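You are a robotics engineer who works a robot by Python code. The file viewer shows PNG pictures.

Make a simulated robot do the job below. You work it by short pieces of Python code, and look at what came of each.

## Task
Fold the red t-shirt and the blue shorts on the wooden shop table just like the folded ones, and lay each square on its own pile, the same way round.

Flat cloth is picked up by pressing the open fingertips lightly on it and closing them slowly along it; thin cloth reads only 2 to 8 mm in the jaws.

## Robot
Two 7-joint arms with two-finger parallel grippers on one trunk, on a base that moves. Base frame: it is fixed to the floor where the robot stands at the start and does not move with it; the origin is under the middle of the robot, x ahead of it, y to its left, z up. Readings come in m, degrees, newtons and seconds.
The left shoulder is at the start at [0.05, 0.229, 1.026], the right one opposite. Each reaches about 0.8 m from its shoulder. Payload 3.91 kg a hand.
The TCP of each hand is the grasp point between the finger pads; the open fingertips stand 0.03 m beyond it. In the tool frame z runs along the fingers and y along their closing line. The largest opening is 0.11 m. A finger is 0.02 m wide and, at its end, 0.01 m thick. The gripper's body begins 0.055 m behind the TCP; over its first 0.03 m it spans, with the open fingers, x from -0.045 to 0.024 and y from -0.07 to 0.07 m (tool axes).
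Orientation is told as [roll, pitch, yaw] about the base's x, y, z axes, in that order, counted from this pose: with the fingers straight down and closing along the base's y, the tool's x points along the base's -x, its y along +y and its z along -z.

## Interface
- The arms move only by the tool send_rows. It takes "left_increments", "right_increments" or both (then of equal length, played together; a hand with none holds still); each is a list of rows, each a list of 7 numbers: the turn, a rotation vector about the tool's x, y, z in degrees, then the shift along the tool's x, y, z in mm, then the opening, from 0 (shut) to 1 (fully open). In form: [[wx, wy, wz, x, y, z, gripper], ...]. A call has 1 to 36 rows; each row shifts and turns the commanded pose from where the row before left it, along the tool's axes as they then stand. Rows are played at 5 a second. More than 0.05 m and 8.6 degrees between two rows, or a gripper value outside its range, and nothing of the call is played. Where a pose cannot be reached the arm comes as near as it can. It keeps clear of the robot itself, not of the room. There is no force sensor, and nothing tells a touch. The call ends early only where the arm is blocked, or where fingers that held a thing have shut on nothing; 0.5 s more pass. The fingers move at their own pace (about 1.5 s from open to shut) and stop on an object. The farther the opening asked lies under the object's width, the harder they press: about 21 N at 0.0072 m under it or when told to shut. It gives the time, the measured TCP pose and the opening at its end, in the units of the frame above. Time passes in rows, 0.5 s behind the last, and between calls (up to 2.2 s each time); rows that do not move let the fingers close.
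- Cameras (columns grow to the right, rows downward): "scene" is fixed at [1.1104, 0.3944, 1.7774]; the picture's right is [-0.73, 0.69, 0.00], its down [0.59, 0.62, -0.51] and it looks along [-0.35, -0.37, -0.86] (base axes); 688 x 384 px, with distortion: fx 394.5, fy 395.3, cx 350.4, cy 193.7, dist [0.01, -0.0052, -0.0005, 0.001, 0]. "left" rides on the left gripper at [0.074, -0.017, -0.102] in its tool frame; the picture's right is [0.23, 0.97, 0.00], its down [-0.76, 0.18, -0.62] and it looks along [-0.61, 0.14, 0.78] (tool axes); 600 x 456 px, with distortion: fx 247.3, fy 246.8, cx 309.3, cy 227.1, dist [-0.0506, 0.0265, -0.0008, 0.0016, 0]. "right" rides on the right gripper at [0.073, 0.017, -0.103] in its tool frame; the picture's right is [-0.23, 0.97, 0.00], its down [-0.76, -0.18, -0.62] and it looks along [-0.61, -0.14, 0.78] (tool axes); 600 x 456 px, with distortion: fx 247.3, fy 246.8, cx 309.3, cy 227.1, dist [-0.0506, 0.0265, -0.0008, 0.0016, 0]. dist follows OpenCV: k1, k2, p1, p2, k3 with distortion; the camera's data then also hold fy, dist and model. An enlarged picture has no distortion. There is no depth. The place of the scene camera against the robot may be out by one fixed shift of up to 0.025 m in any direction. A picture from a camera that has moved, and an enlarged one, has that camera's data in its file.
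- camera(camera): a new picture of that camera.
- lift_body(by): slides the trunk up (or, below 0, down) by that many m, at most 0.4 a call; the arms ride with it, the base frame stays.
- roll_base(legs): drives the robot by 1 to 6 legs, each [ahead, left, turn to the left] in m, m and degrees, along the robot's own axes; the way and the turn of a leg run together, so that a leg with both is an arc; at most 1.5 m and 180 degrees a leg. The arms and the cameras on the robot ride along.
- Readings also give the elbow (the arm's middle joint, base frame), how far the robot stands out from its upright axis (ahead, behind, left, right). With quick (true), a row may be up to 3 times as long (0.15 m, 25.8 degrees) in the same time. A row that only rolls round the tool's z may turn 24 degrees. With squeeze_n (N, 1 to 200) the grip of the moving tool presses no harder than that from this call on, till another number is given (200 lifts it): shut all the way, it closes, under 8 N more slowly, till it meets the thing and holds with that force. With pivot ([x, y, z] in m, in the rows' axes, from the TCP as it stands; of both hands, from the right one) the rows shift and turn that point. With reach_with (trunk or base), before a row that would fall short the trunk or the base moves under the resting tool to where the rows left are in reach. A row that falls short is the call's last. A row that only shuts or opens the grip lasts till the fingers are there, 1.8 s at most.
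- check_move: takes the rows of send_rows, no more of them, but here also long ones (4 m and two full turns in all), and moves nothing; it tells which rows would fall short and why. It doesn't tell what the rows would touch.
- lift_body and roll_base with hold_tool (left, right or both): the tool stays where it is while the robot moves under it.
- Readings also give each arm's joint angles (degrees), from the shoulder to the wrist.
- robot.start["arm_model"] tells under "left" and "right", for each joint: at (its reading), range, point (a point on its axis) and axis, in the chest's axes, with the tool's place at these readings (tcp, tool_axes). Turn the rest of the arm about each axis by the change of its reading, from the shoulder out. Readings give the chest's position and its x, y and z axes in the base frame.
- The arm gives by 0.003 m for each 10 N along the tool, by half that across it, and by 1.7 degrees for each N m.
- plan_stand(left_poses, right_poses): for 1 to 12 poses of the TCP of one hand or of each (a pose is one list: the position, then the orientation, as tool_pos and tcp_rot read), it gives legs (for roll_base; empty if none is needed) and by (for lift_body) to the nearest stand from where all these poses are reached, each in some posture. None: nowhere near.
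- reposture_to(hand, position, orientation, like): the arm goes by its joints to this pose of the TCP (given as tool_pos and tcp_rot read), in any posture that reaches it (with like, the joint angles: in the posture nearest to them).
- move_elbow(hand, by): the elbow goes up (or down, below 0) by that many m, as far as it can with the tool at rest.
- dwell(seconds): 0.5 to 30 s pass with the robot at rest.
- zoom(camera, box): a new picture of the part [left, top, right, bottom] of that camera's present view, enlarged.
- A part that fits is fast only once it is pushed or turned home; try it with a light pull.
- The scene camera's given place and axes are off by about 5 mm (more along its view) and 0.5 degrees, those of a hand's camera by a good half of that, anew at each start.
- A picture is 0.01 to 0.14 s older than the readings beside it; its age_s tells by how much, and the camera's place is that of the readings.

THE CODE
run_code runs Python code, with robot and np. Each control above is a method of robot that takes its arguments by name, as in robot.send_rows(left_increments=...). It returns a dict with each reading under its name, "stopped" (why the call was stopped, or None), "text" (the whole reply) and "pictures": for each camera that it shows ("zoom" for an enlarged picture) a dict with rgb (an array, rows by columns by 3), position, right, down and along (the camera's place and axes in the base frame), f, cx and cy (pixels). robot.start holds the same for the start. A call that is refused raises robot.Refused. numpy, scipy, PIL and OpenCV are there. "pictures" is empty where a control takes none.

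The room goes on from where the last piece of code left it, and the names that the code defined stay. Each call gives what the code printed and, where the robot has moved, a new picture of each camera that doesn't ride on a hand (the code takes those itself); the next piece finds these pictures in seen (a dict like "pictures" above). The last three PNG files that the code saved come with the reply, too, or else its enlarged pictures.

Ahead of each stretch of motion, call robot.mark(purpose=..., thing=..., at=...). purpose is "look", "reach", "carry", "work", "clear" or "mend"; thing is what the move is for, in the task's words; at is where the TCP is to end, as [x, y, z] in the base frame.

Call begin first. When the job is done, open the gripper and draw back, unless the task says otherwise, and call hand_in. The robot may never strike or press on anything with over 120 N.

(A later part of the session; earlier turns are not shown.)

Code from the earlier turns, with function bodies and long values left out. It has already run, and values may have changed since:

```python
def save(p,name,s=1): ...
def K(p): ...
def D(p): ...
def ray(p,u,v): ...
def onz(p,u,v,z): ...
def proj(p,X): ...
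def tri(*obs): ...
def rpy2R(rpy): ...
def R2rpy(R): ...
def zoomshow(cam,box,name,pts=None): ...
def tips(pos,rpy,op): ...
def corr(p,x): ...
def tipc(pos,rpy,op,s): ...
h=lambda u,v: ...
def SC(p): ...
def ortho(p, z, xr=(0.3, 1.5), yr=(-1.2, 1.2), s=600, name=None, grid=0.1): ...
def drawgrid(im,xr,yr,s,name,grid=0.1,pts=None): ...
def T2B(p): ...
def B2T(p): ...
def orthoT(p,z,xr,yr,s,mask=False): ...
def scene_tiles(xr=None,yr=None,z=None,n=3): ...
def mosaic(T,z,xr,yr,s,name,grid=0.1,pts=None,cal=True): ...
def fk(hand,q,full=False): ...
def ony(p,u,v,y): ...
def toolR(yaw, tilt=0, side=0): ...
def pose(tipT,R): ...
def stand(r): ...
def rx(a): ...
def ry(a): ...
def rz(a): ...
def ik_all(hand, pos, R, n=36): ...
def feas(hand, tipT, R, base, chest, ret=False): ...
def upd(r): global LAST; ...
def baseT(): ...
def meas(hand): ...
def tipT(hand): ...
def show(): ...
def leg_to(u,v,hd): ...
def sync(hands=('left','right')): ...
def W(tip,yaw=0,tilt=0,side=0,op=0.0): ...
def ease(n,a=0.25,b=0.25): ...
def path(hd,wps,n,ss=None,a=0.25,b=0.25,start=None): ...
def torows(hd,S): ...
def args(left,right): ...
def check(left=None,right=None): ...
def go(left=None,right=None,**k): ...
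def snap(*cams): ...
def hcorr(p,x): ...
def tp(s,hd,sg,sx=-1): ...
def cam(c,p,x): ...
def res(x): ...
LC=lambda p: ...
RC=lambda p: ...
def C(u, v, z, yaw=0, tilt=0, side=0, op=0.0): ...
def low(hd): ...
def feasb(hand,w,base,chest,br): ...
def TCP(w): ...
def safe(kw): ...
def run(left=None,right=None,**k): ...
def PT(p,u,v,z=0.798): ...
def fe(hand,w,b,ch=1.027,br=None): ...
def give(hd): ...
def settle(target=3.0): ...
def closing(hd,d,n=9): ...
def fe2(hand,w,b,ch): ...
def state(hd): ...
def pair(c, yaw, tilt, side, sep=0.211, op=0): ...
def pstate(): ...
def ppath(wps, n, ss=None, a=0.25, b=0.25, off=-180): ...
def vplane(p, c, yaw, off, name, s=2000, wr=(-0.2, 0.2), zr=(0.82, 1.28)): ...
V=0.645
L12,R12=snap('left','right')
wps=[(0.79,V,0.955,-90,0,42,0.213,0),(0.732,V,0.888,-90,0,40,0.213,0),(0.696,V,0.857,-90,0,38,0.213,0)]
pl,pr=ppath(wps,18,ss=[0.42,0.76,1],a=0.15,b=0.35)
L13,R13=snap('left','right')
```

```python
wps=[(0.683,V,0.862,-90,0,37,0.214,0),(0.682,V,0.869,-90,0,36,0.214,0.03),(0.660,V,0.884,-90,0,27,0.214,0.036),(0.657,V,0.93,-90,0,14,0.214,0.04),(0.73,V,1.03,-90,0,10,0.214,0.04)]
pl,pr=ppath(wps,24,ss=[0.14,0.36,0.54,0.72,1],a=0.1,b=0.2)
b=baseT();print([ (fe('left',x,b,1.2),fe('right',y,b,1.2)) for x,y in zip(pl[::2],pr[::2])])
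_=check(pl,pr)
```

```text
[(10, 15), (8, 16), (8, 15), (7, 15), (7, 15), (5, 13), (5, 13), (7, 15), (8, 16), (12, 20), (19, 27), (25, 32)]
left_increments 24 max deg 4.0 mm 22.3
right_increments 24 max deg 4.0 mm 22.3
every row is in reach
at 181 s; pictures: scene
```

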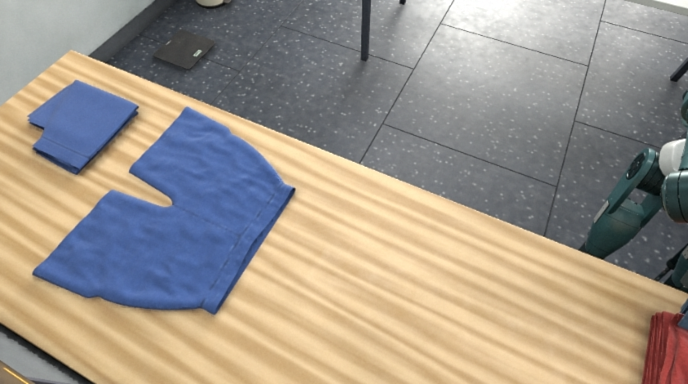

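```python
robot.mark(purpose='clear',thing='red t-shirt',at=[float(x) for x in TCP(pl[-1])])
run(pl,pr)
L14,R14=snap('left','right')
mosaic([RC(R14),LC(L14)],0.862,(0.6,1.15),(0.42,0.9),1800,'o1.png',0.02,cal=False)
```

```text
left_increments 24 max deg 4.0 mm 22.3
right_increments 24 max deg 4.0 mm 22.3
every row is in reach
t 185.7 stopped None base [0.304 0.6   0.041] chest [0.0787, 0.6737, 1.2005] out [0.47, 0.3, 0.49, 0.41]
  left tip [0.7302 0.7519 1.0289] yaw/tilt/side [-90.1   0.1  10.2] open 0.0408 q [102.2, 43.7, -95.2, 118.0, 89.5, -85.8, -15.9] el [0.59 1.03 1.25]
  right tip [0.7303 0.5378 1.0313] yaw/tilt/side [-90.1  -0.   10.2] open 0.0398 q [118.6, 25.6, -112.8, 112.1, -79.6, 70.7, -8.4] el [0.61 0.26 1.33]
   left meas-cmd mm [ 0.1 -0.   0.1]
   right meas-cmd mm [ 0.2 -0.2 -0. ]
at 186 s; pictures: scene, l.png, r.png, o1.png
```

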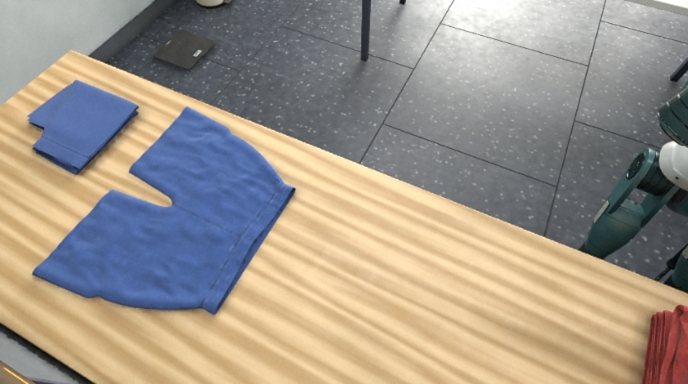

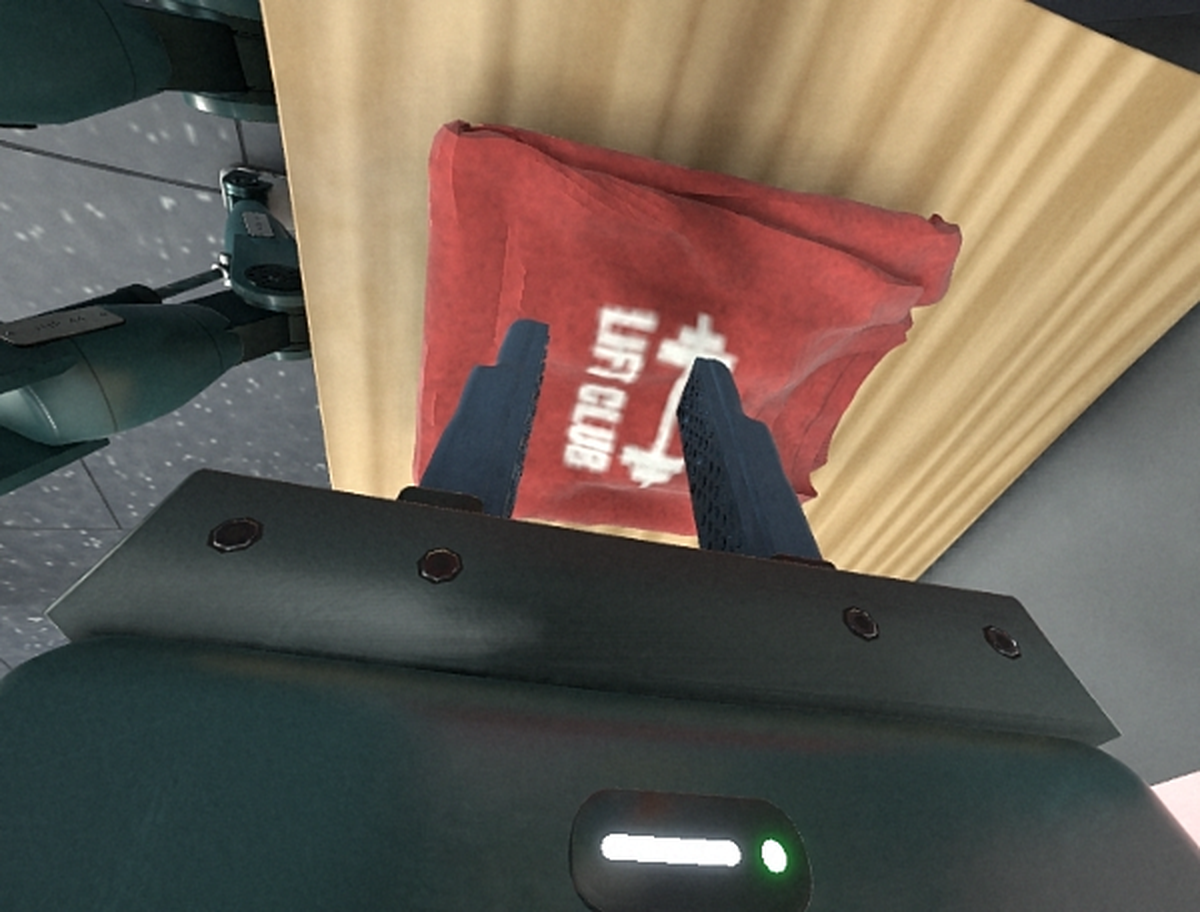

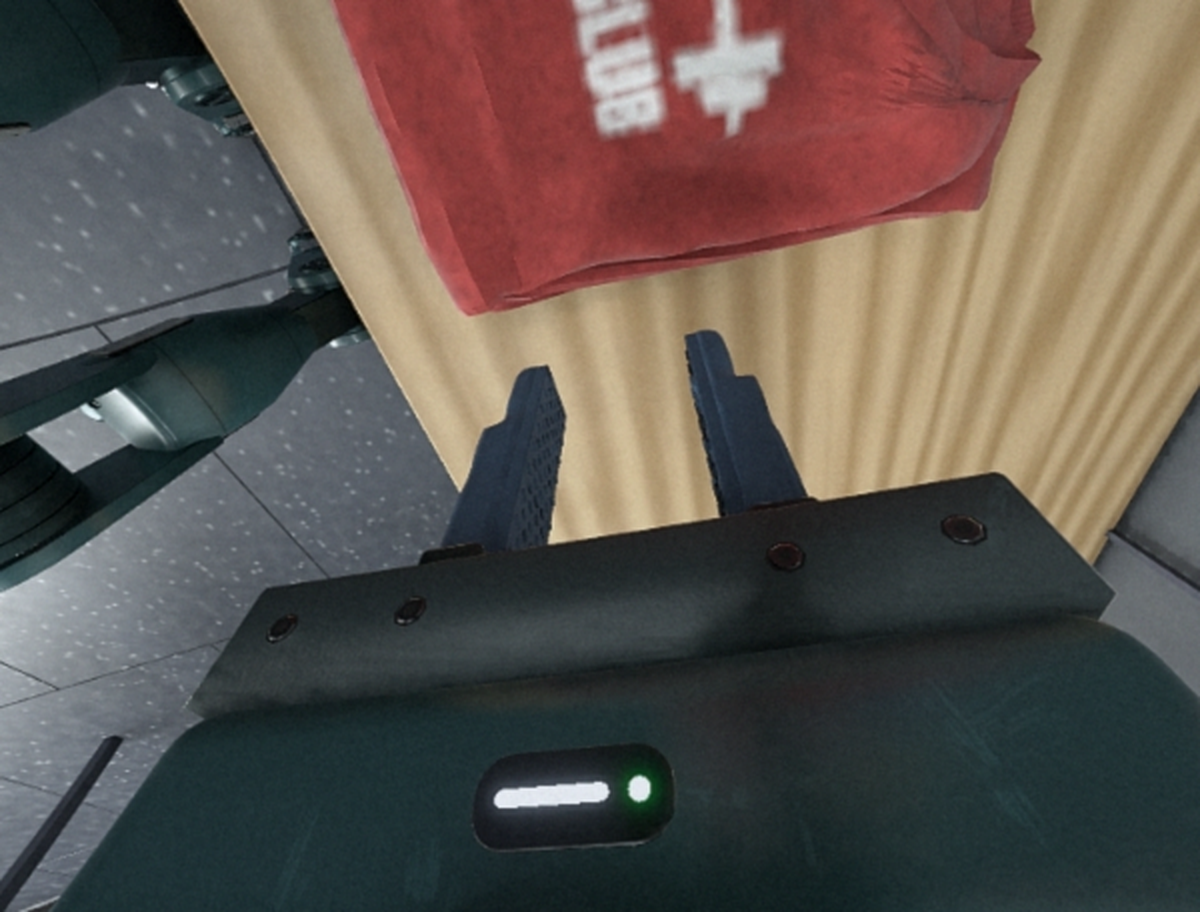

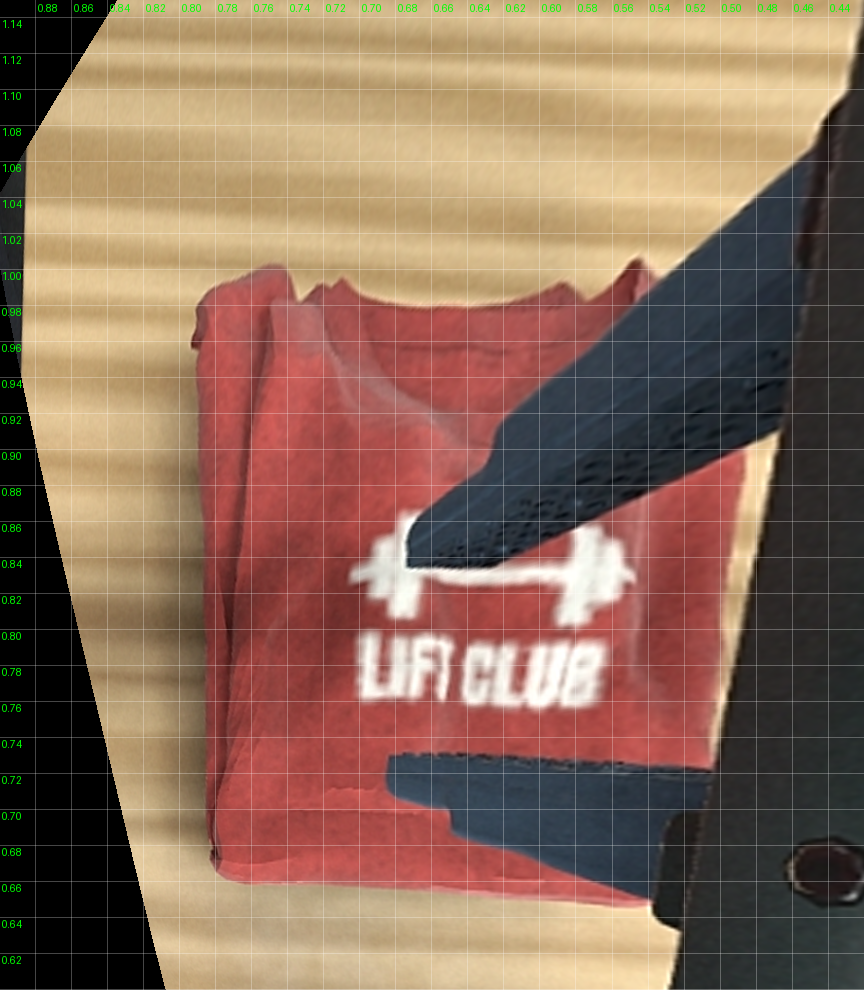

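```python
z1=zoomshow('left',[200,50,490,280],'z1.png')
mosaic([RC(R14)],0.862,(0.6,1.15),(0.42,0.9),1800,'o2.png',0.02,cal=False)
zs=zoomshow('scene',[598,294,688,384],'zs.png')
for n,a,b_ in [('collar spike',(816,494),(1040,60)),('collar tip',(826,462),(1033,28)),('B corner',(565,466),(600,137)),('B top',(604,471),(660,128)),('bar end',(643,494),(730,137))]:
    X,e=tri((LC(L14),*h(*a)),(RC(R14),*h(*b_)));print(n,np.round(B2T(X),4),np.round(e,4))
```

```text
collar spike [0.9879 0.5637 0.8803] [0.0023 0.0023]
collar tip [1.0115 0.5742 0.8461] [0.0015 0.0015]
B corner [0.7559 0.5867 0.8852] [0.0017 0.0017]
B top [0.7858 0.5832 0.8847] [0.0015 0.0015]
bar end [0.8164 0.5727 0.8969] [0.0012 0.0012]
at 186 s; pictures: z1.png, o2.png, zs.png
```

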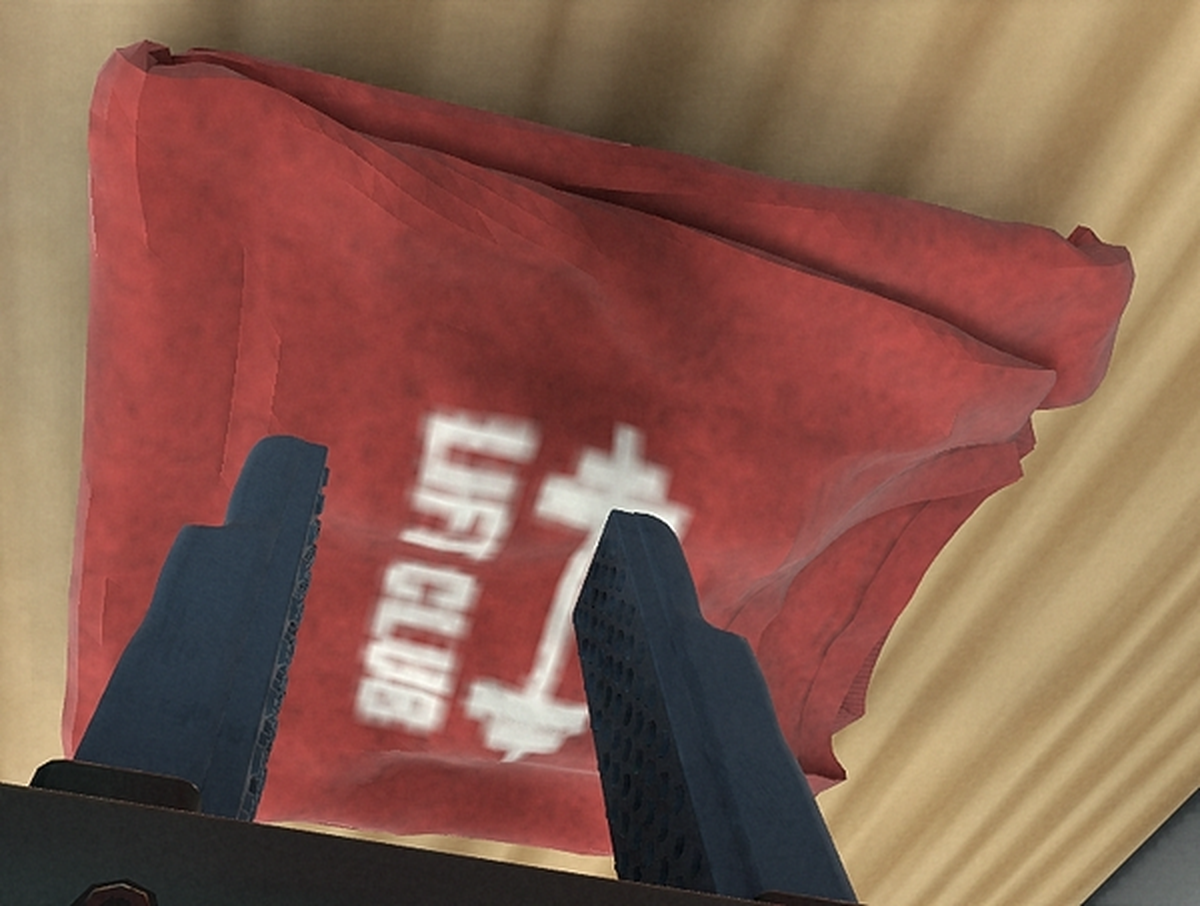

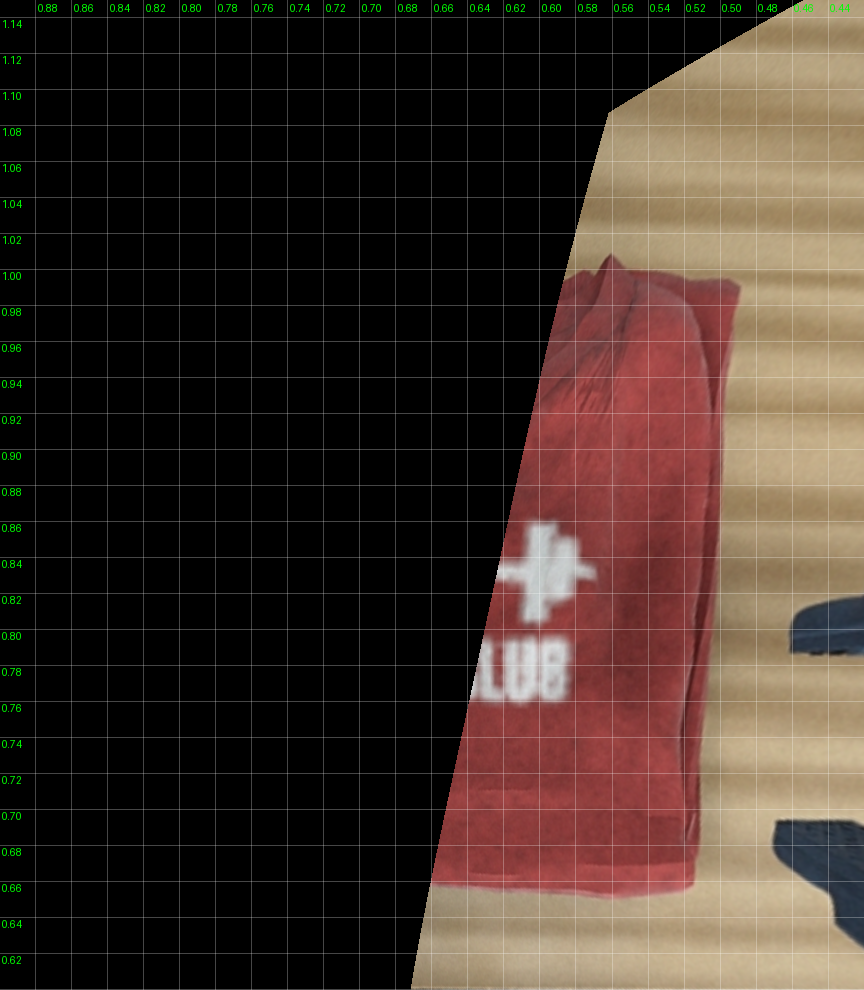

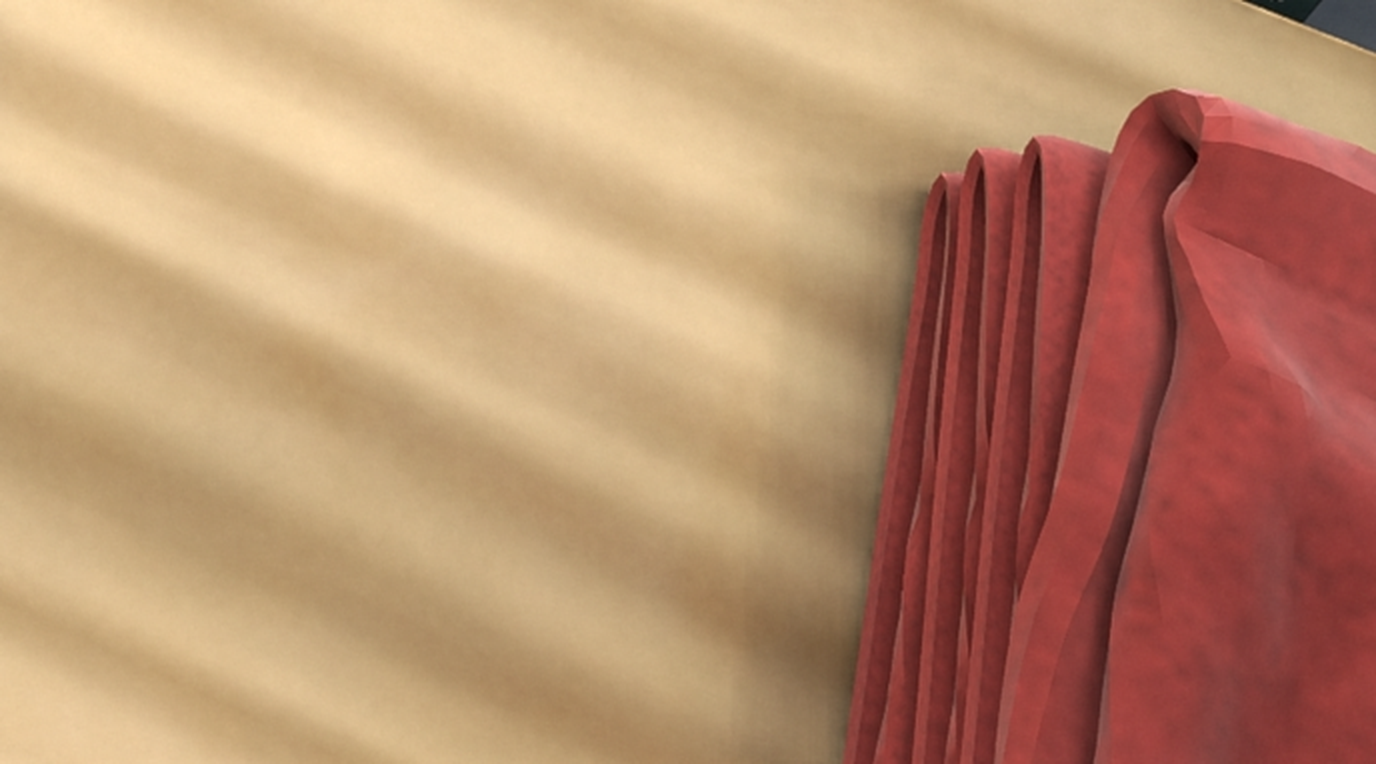

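```python
import cv2
from scipy.ndimage import uniform_filter,gaussian_filter
zl=robot.zoom(camera='left',box=[200,50,490,280])['pictures']['zoom']
zr=robot.zoom(camera='right',box=[160,0,530,170])['pictures']['zoom']
def sweep(pa,pb,ur,vr,zs_,s=1000,win=25):
    best=None;out=[]
    for z in zs_:
        ims=[]
        for p in(pa,pb):
            im,m=orthoT(p,z,ur,vr,s,True);g=np.log(im.astype(float).sum(2)+30);g=gaussian_filter(g,1.0)-gaussian_filter(g,5);ims.append((np.clip(g,-0.04,0.04),m))
        a,b=ims[0][0],ims[1][0];m=uniform_filter((ims[0][1]&ims[1][1]).astype(float),win)>0.95
        n=uniform_filter(a*b,win)/np.sqrt(uniform_filter(a*a,win)*uniform_filter(b*b,win)+1e-12);n[~m]=-1;out.append(n)
    out=np.array(out);return np.array(zs_)[out.argmax(0)],out.max(0)
Z,Q=sweep(LC(zl),RC(zr),(0.64,1.02),(0.49,0.70),np.arange(0.83,0.915,0.002))
print('   v:',np.round(0.70-np.arange(10,210,20)/1000,2))
for i in range(10,380,20):
    print('%.2f'%(1.02-i/1000),' '.join(('%3d'%((Z[i,j]-0.8)*1000) if Q[i,j]>0.45 else '  .') for j in range(10,210,20)))
```

```text
v: [0.69 0.67 0.65 0.63 0.61 0.59 0.57 0.55 0.53 0.51]
1.01   .   .   .   .   .   .   .   .   .   .
0.99   .   .   .   .   .   .   .   .   .  53
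0.97   .   .   .   .   .   .   .   .   .   .
0.95   .   .   .   .   .  61   .   .   .   .
0.93   .   .   .   .   .   .   .   .   .   .
0.91   .   .   .   .   .   .   .   .   .   .
0.89   .   .   .   .   .   .   .   .   .   .
0.87   .   .   .   .   .   .   .   .   .   .
0.85   .   .   .   .   .   .   . 103 101  73
0.83   .   .   .   .  53  71   .   .  99  71
0.81   .   .   .   .  87  45   .   .  95  71
0.79   .   .   .   .  41  87  83   .  93   .
0.77   .   .   .   .  79  87 103   .  91  67
0.75   .   .   .  39  39  29   .   .  91  63
0.73   .   .   .   .   .   .  91   .  87   .
0.71   .   .   .   .   .   .   .   .   .   .
0.69   .   .   .   .   .   .   .   .   .   .
0.67   .   .   .   . 107  93   .   .   .  57
0.65   .   .  29  47  31  29  29  61  41   .
at 186 s; pictures: 496_zoom.png, 497_zoom.png
```

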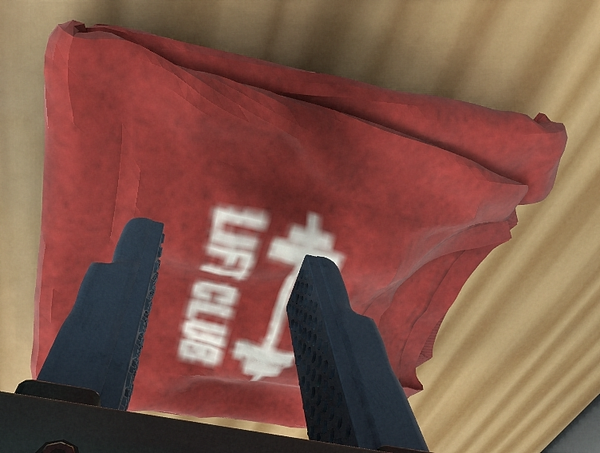

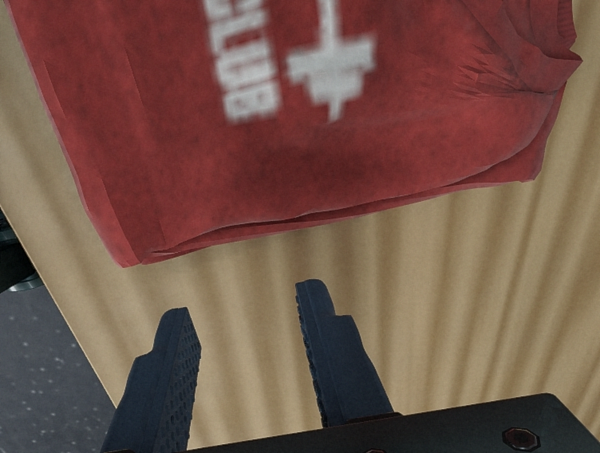

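```python
wl=[W([0.815,0.712,0.93],-90,14,0,0.055),W([0.835,0.700,0.857],-90,18,0,0.055)]
wr=[W([0.805,0.566,0.93],-90,-6,0,0.055),W([0.820,0.572,0.859],-90,-8,0,0.055)]
pl=path('left',wl,11,ss=[0.6,1],b=0.4);pr=path('right',wr,11,ss=[0.6,1],b=0.4)
robot.mark(purpose='work',thing='red t-shirt',at=[float(x) for x in TCP(wl[-1])])
run(pl,pr);print(give('left'),give('right'))
L15,R15=snap('left','right')
```

```text
left_increments 11 max deg 4.1 mm 29.0
right_increments 11 max deg 3.0 mm 27.7
every row is in reach
t 188.2 stopped None base [0.304 0.6   0.141] chest [0.0762, 0.6725, 1.2007] out [0.59, 0.3, 0.43, 0.36]
  left tip [0.8338 0.6991 0.8649] yaw/tilt/side [-90.2  18.    0.3] open 0.0546 q [77.7, 30.0, -94.3, 77.3, 94.8, -64.5, -46.0] el [0.63 0.97 1.14]
  right tip [0.8188 0.5724 0.8656] yaw/tilt/side [-89.9  -8.1   0.2] open 0.0549 q [90.8, 15.2, -114.2, 75.7, -78.2, 60.1, -33.1] el [0.66 0.31 1.2 ]
   left meas-cmd mm [-1.3 -0.9  7.9]
   right meas-cmd mm [-1.2  0.3  6.6]
7.868304511145285 6.5919579377529125
at 189 s; pictures: scene, l.png, r.png
```

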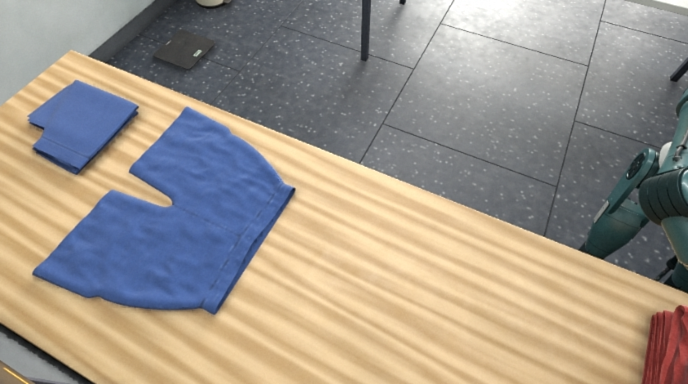

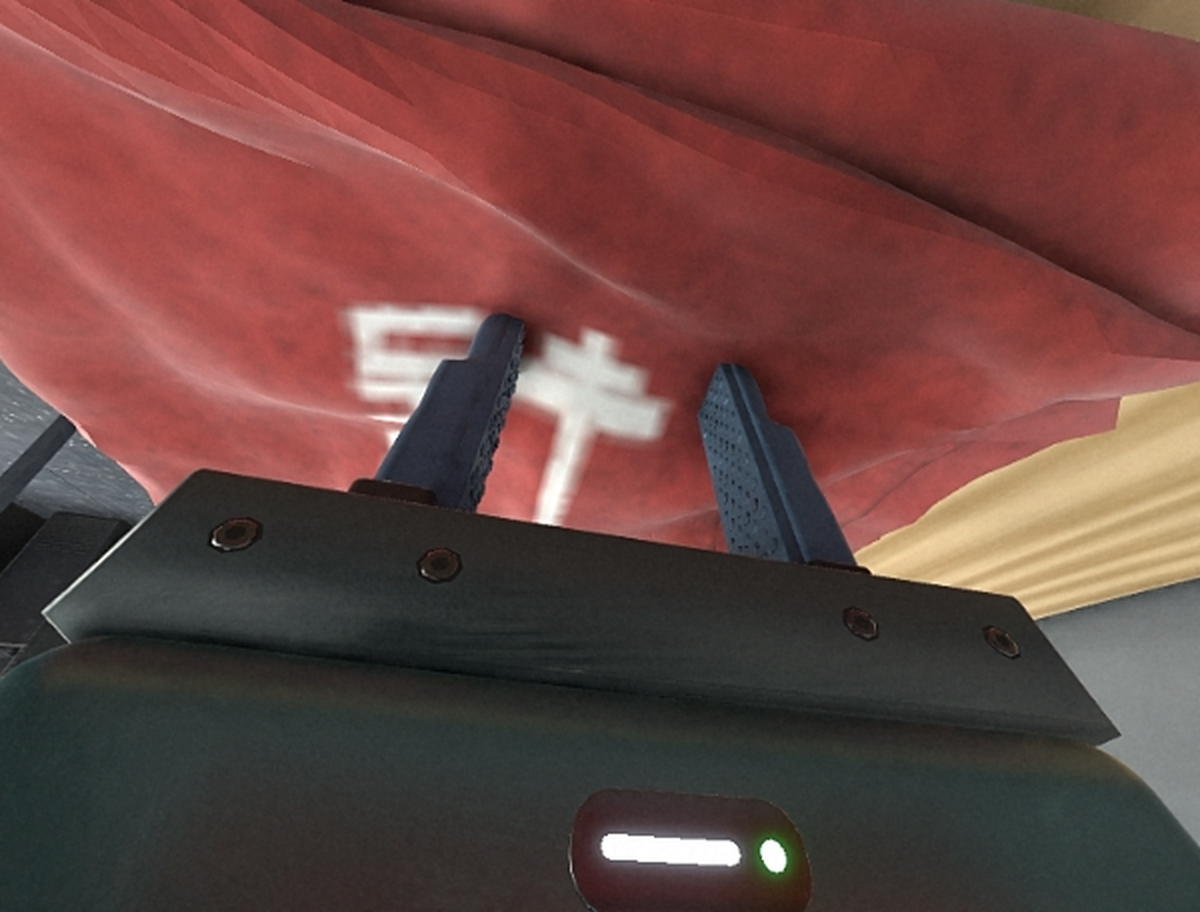

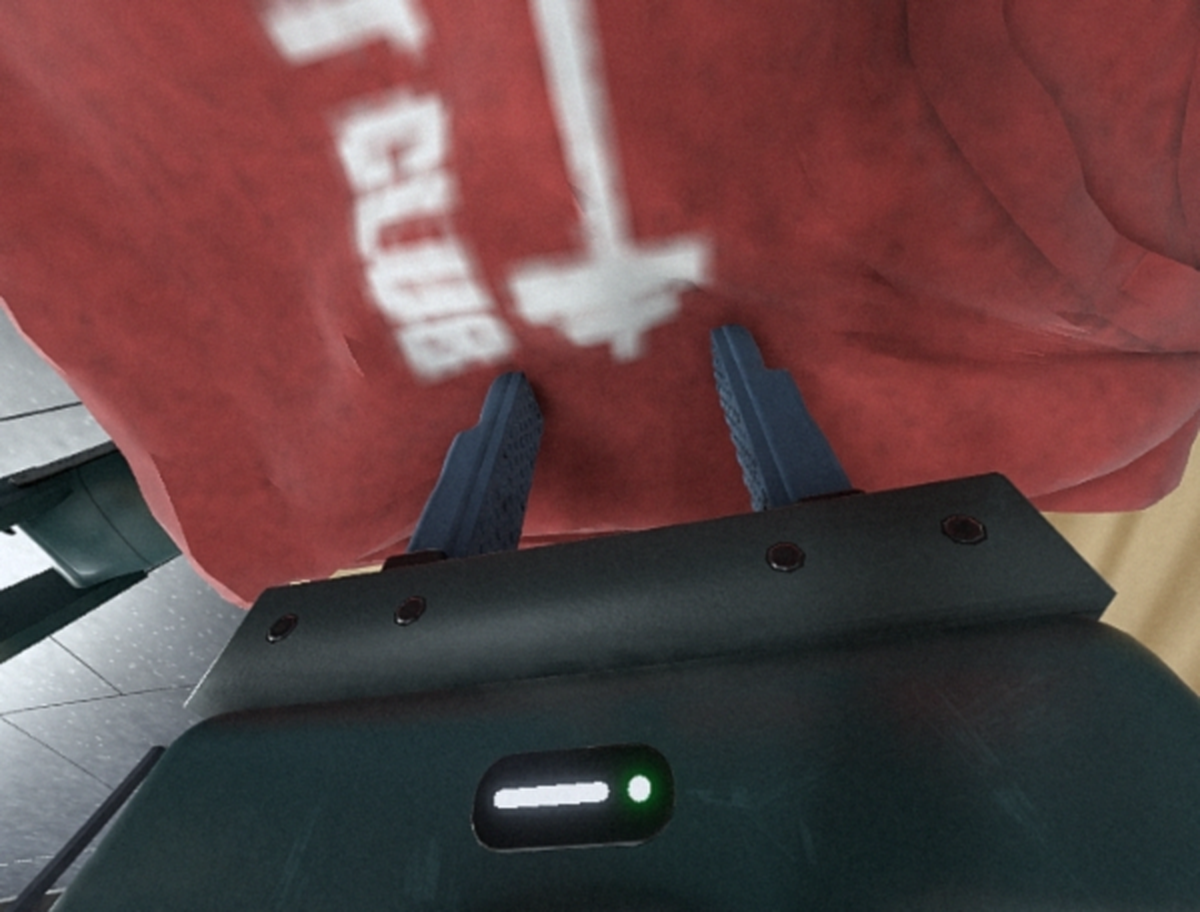

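```python
TS=[robot.zoom(camera='scene',box=b)['pictures']['zoom'] for b in ([0,40,180,200],[130,80,310,240],[10,170,190,330],[130,170,310,330])]
mosaic(TS,0.802,(0.55,1.32),(-1.0,-0.38),1300,'o1.png',0.05)
zb=zoomshow('scene',[15,70,150,185],'z1.png')
mosaic([zb],0.825,(0.62,1.04),(-1.40,-0.98),2200,'o2.png',0.02)
```

```text
at 189 s; pictures: o1.png, z1.png, o2.png
```

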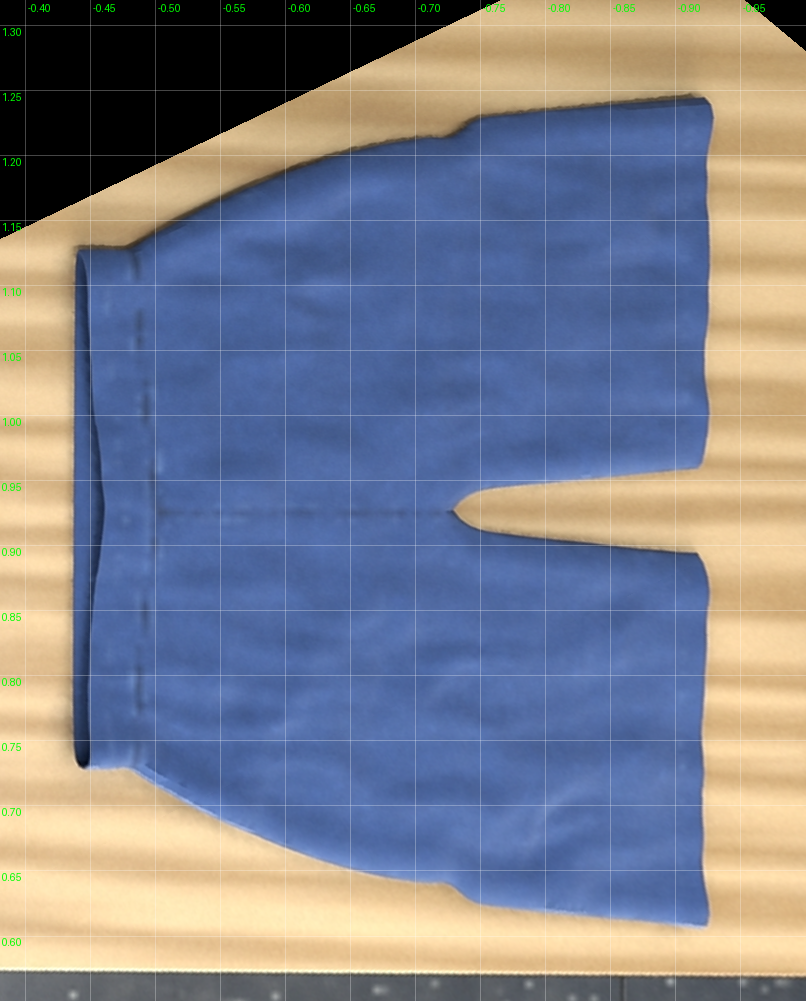

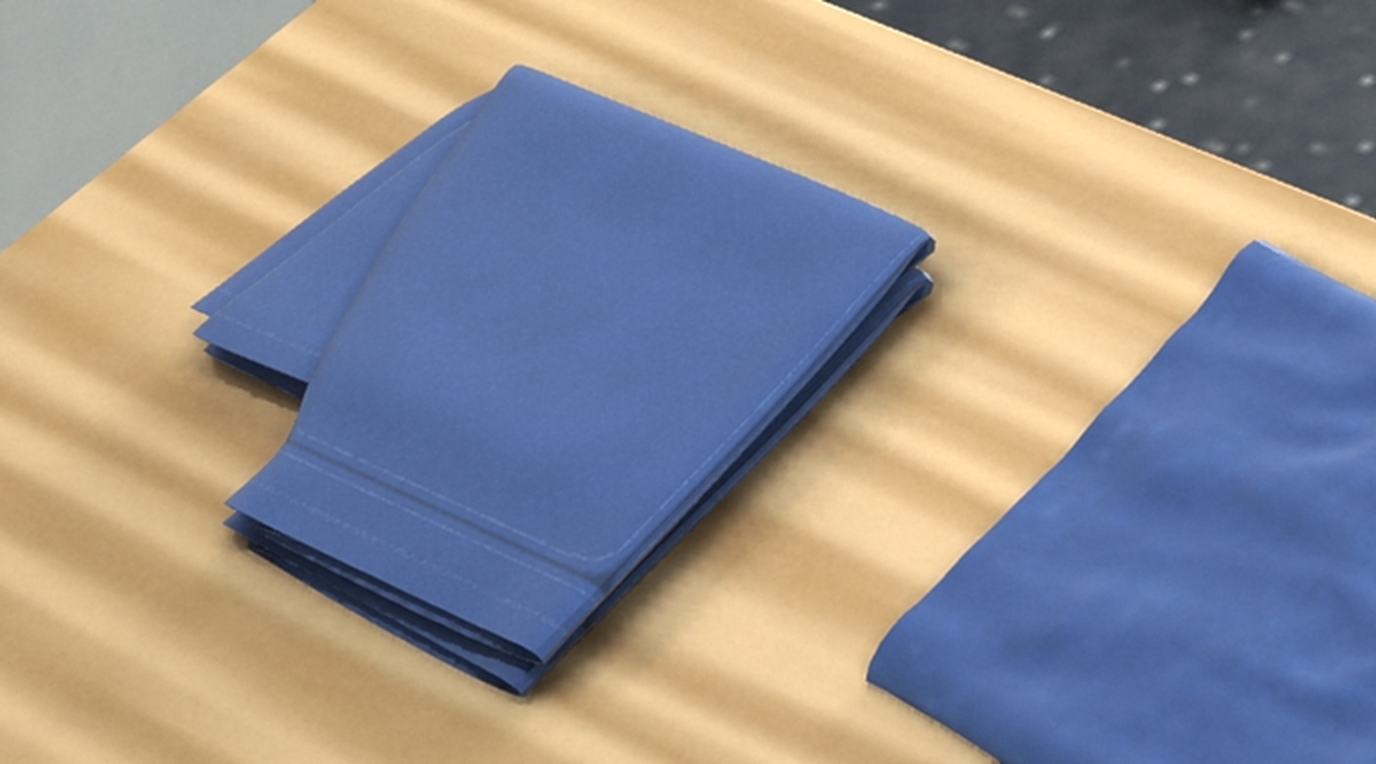

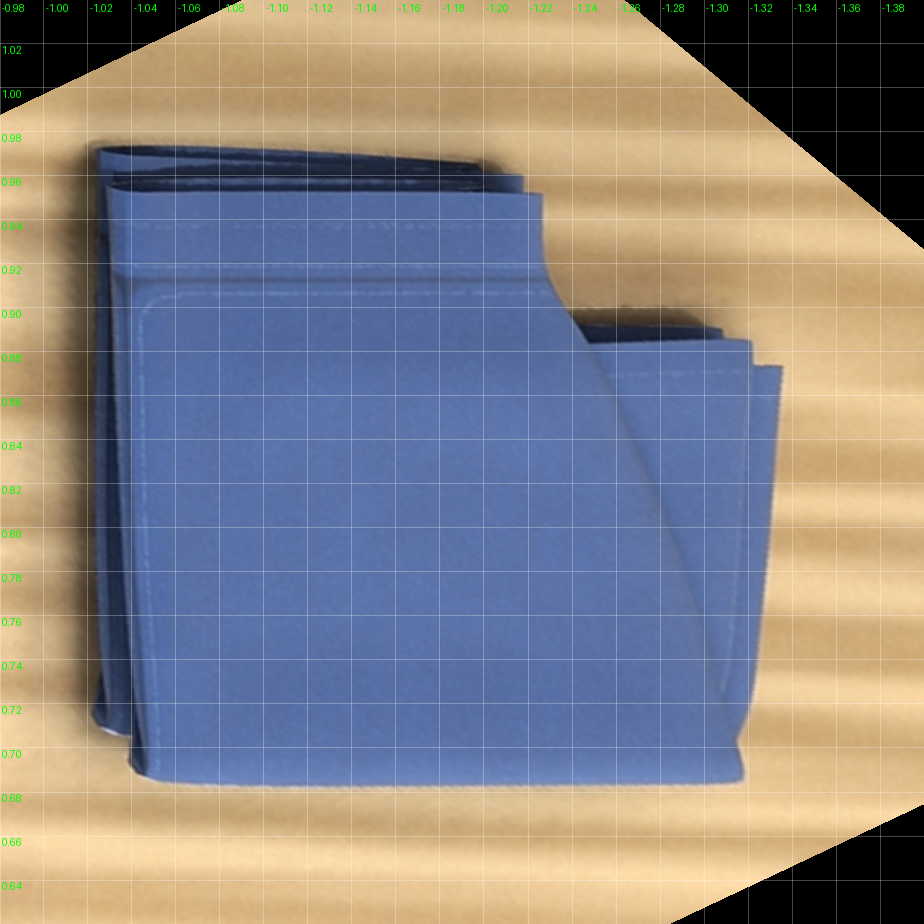

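```python
z1=zoomshow('scene',[185,180,300,295],'z1.png')
z2=zoomshow('scene',[28,110,118,180],'z2.png')
z3=zoomshow('scene',[70,75,150,140],'z3.png')
```

```text
at 189 s; pictures: z1.png, z2.png, z3.png
```

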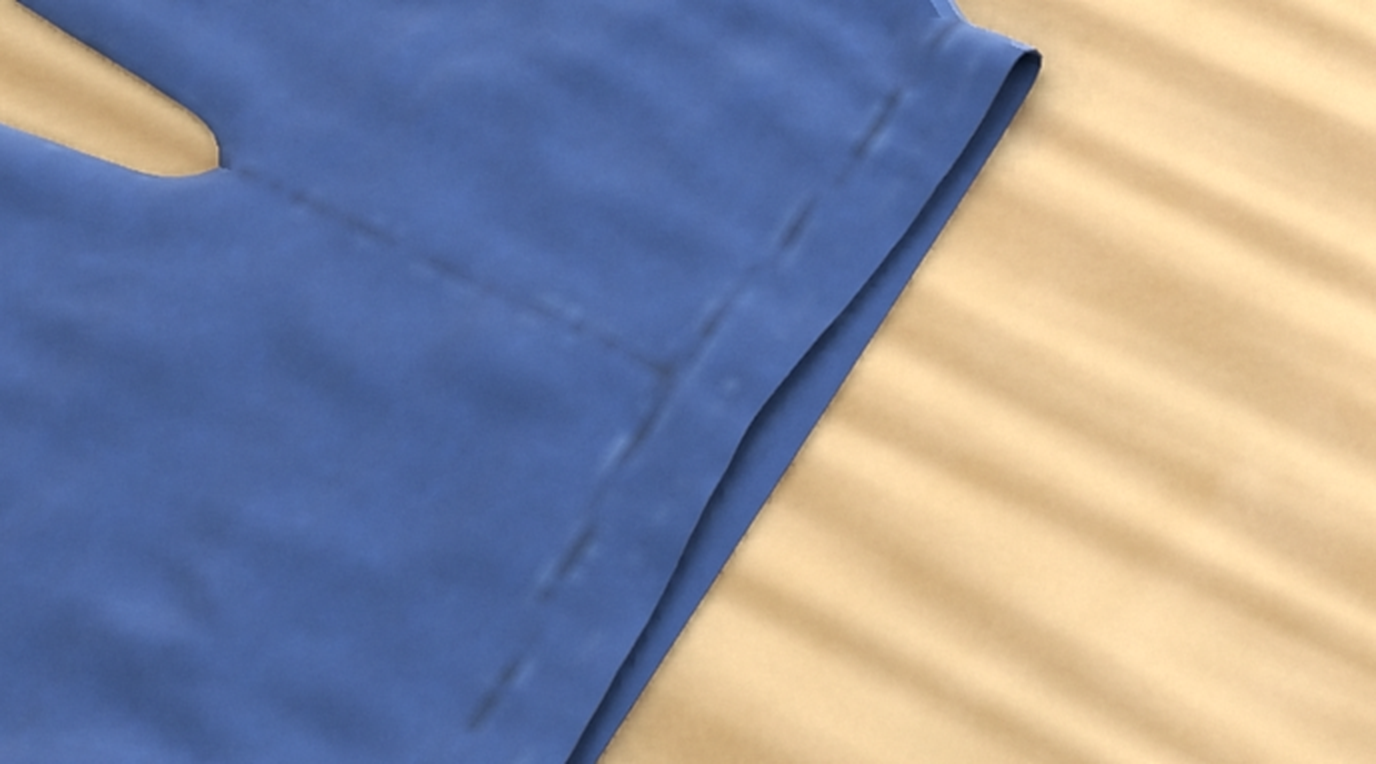

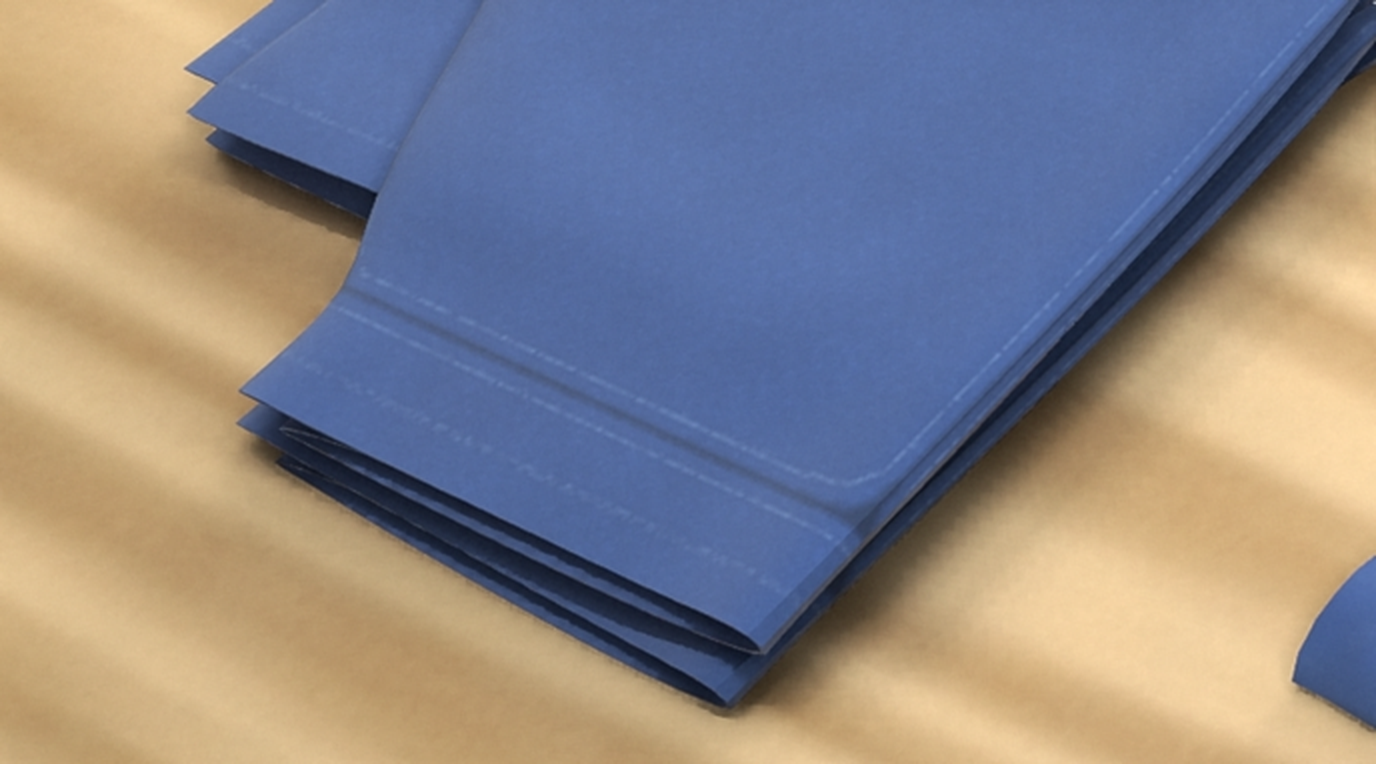

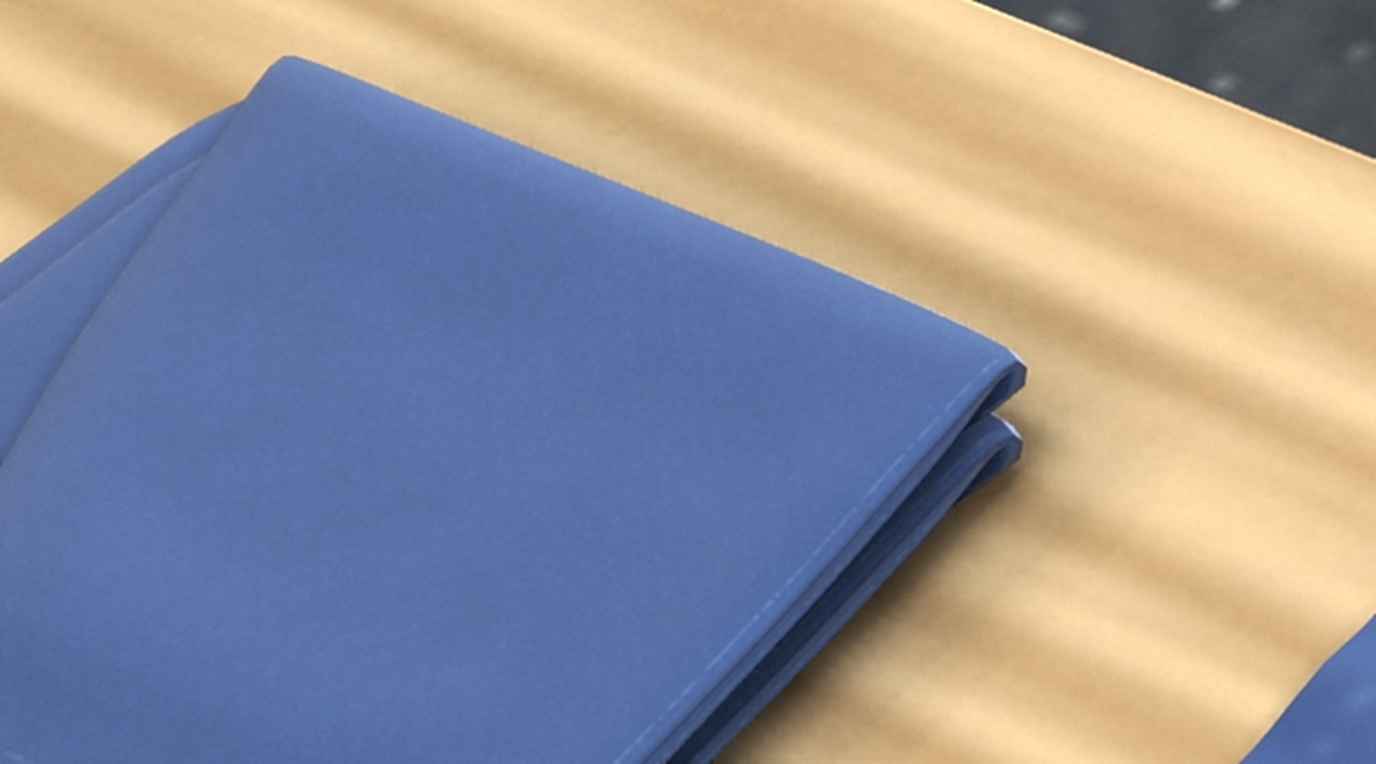

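```python
wl=[W([0.833,0.706,0.90],-90,15,0,0.055),W([0.815,0.765,1.0],-87,4,0,0.055)]
wr=[W([0.818,0.570,0.90],-90,-7,0,0.055),W([0.795,0.540,1.0],-87,-2,0,0.055)]
pl=path('left',wl,8,ss=[0.35,1]);pr=path('right',wr,8,ss=[0.35,1])
robot.mark(purpose='clear',thing='red t-shirt',at=[float(x) for x in TCP(wl[-1])])
run(pl,pr)
L16,R16=snap('left','right')
zs=zoomshow('scene',[598,294,688,384],'zs.png')
```

```text
left_increments 8 max deg 3.0 mm 28.6
right_increments 8 max deg 1.6 mm 26.0
every row is in reach
t 191.4 stopped None base [0.304 0.6   0.041] chest [0.079, 0.6739, 1.2006] out [0.57, 0.3, 0.46, 0.39]
  left tip [0.8146 0.7648 1.0002] yaw/tilt/side [-87.1   4.    0. ] open 0.0549 q [95.8, 36.7, -95.0, 89.4, 96.9, -85.3, -35.0] el [0.61 1.   1.22]
  right tip [0.7949 0.5398 1.0004] yaw/tilt/side [-87.2  -2.4   0.1] open 0.0549 q [108.0, 21.5, -111.5, 88.6, -71.3, 74.3, -31.2] el [0.64 0.28 1.28]
   left meas-cmd mm [-0.4 -0.2  0.2]
   right meas-cmd mm [-0.2 -0.4  0.4]
at 191 s; pictures: scene, l.png, r.png, zs.png
```

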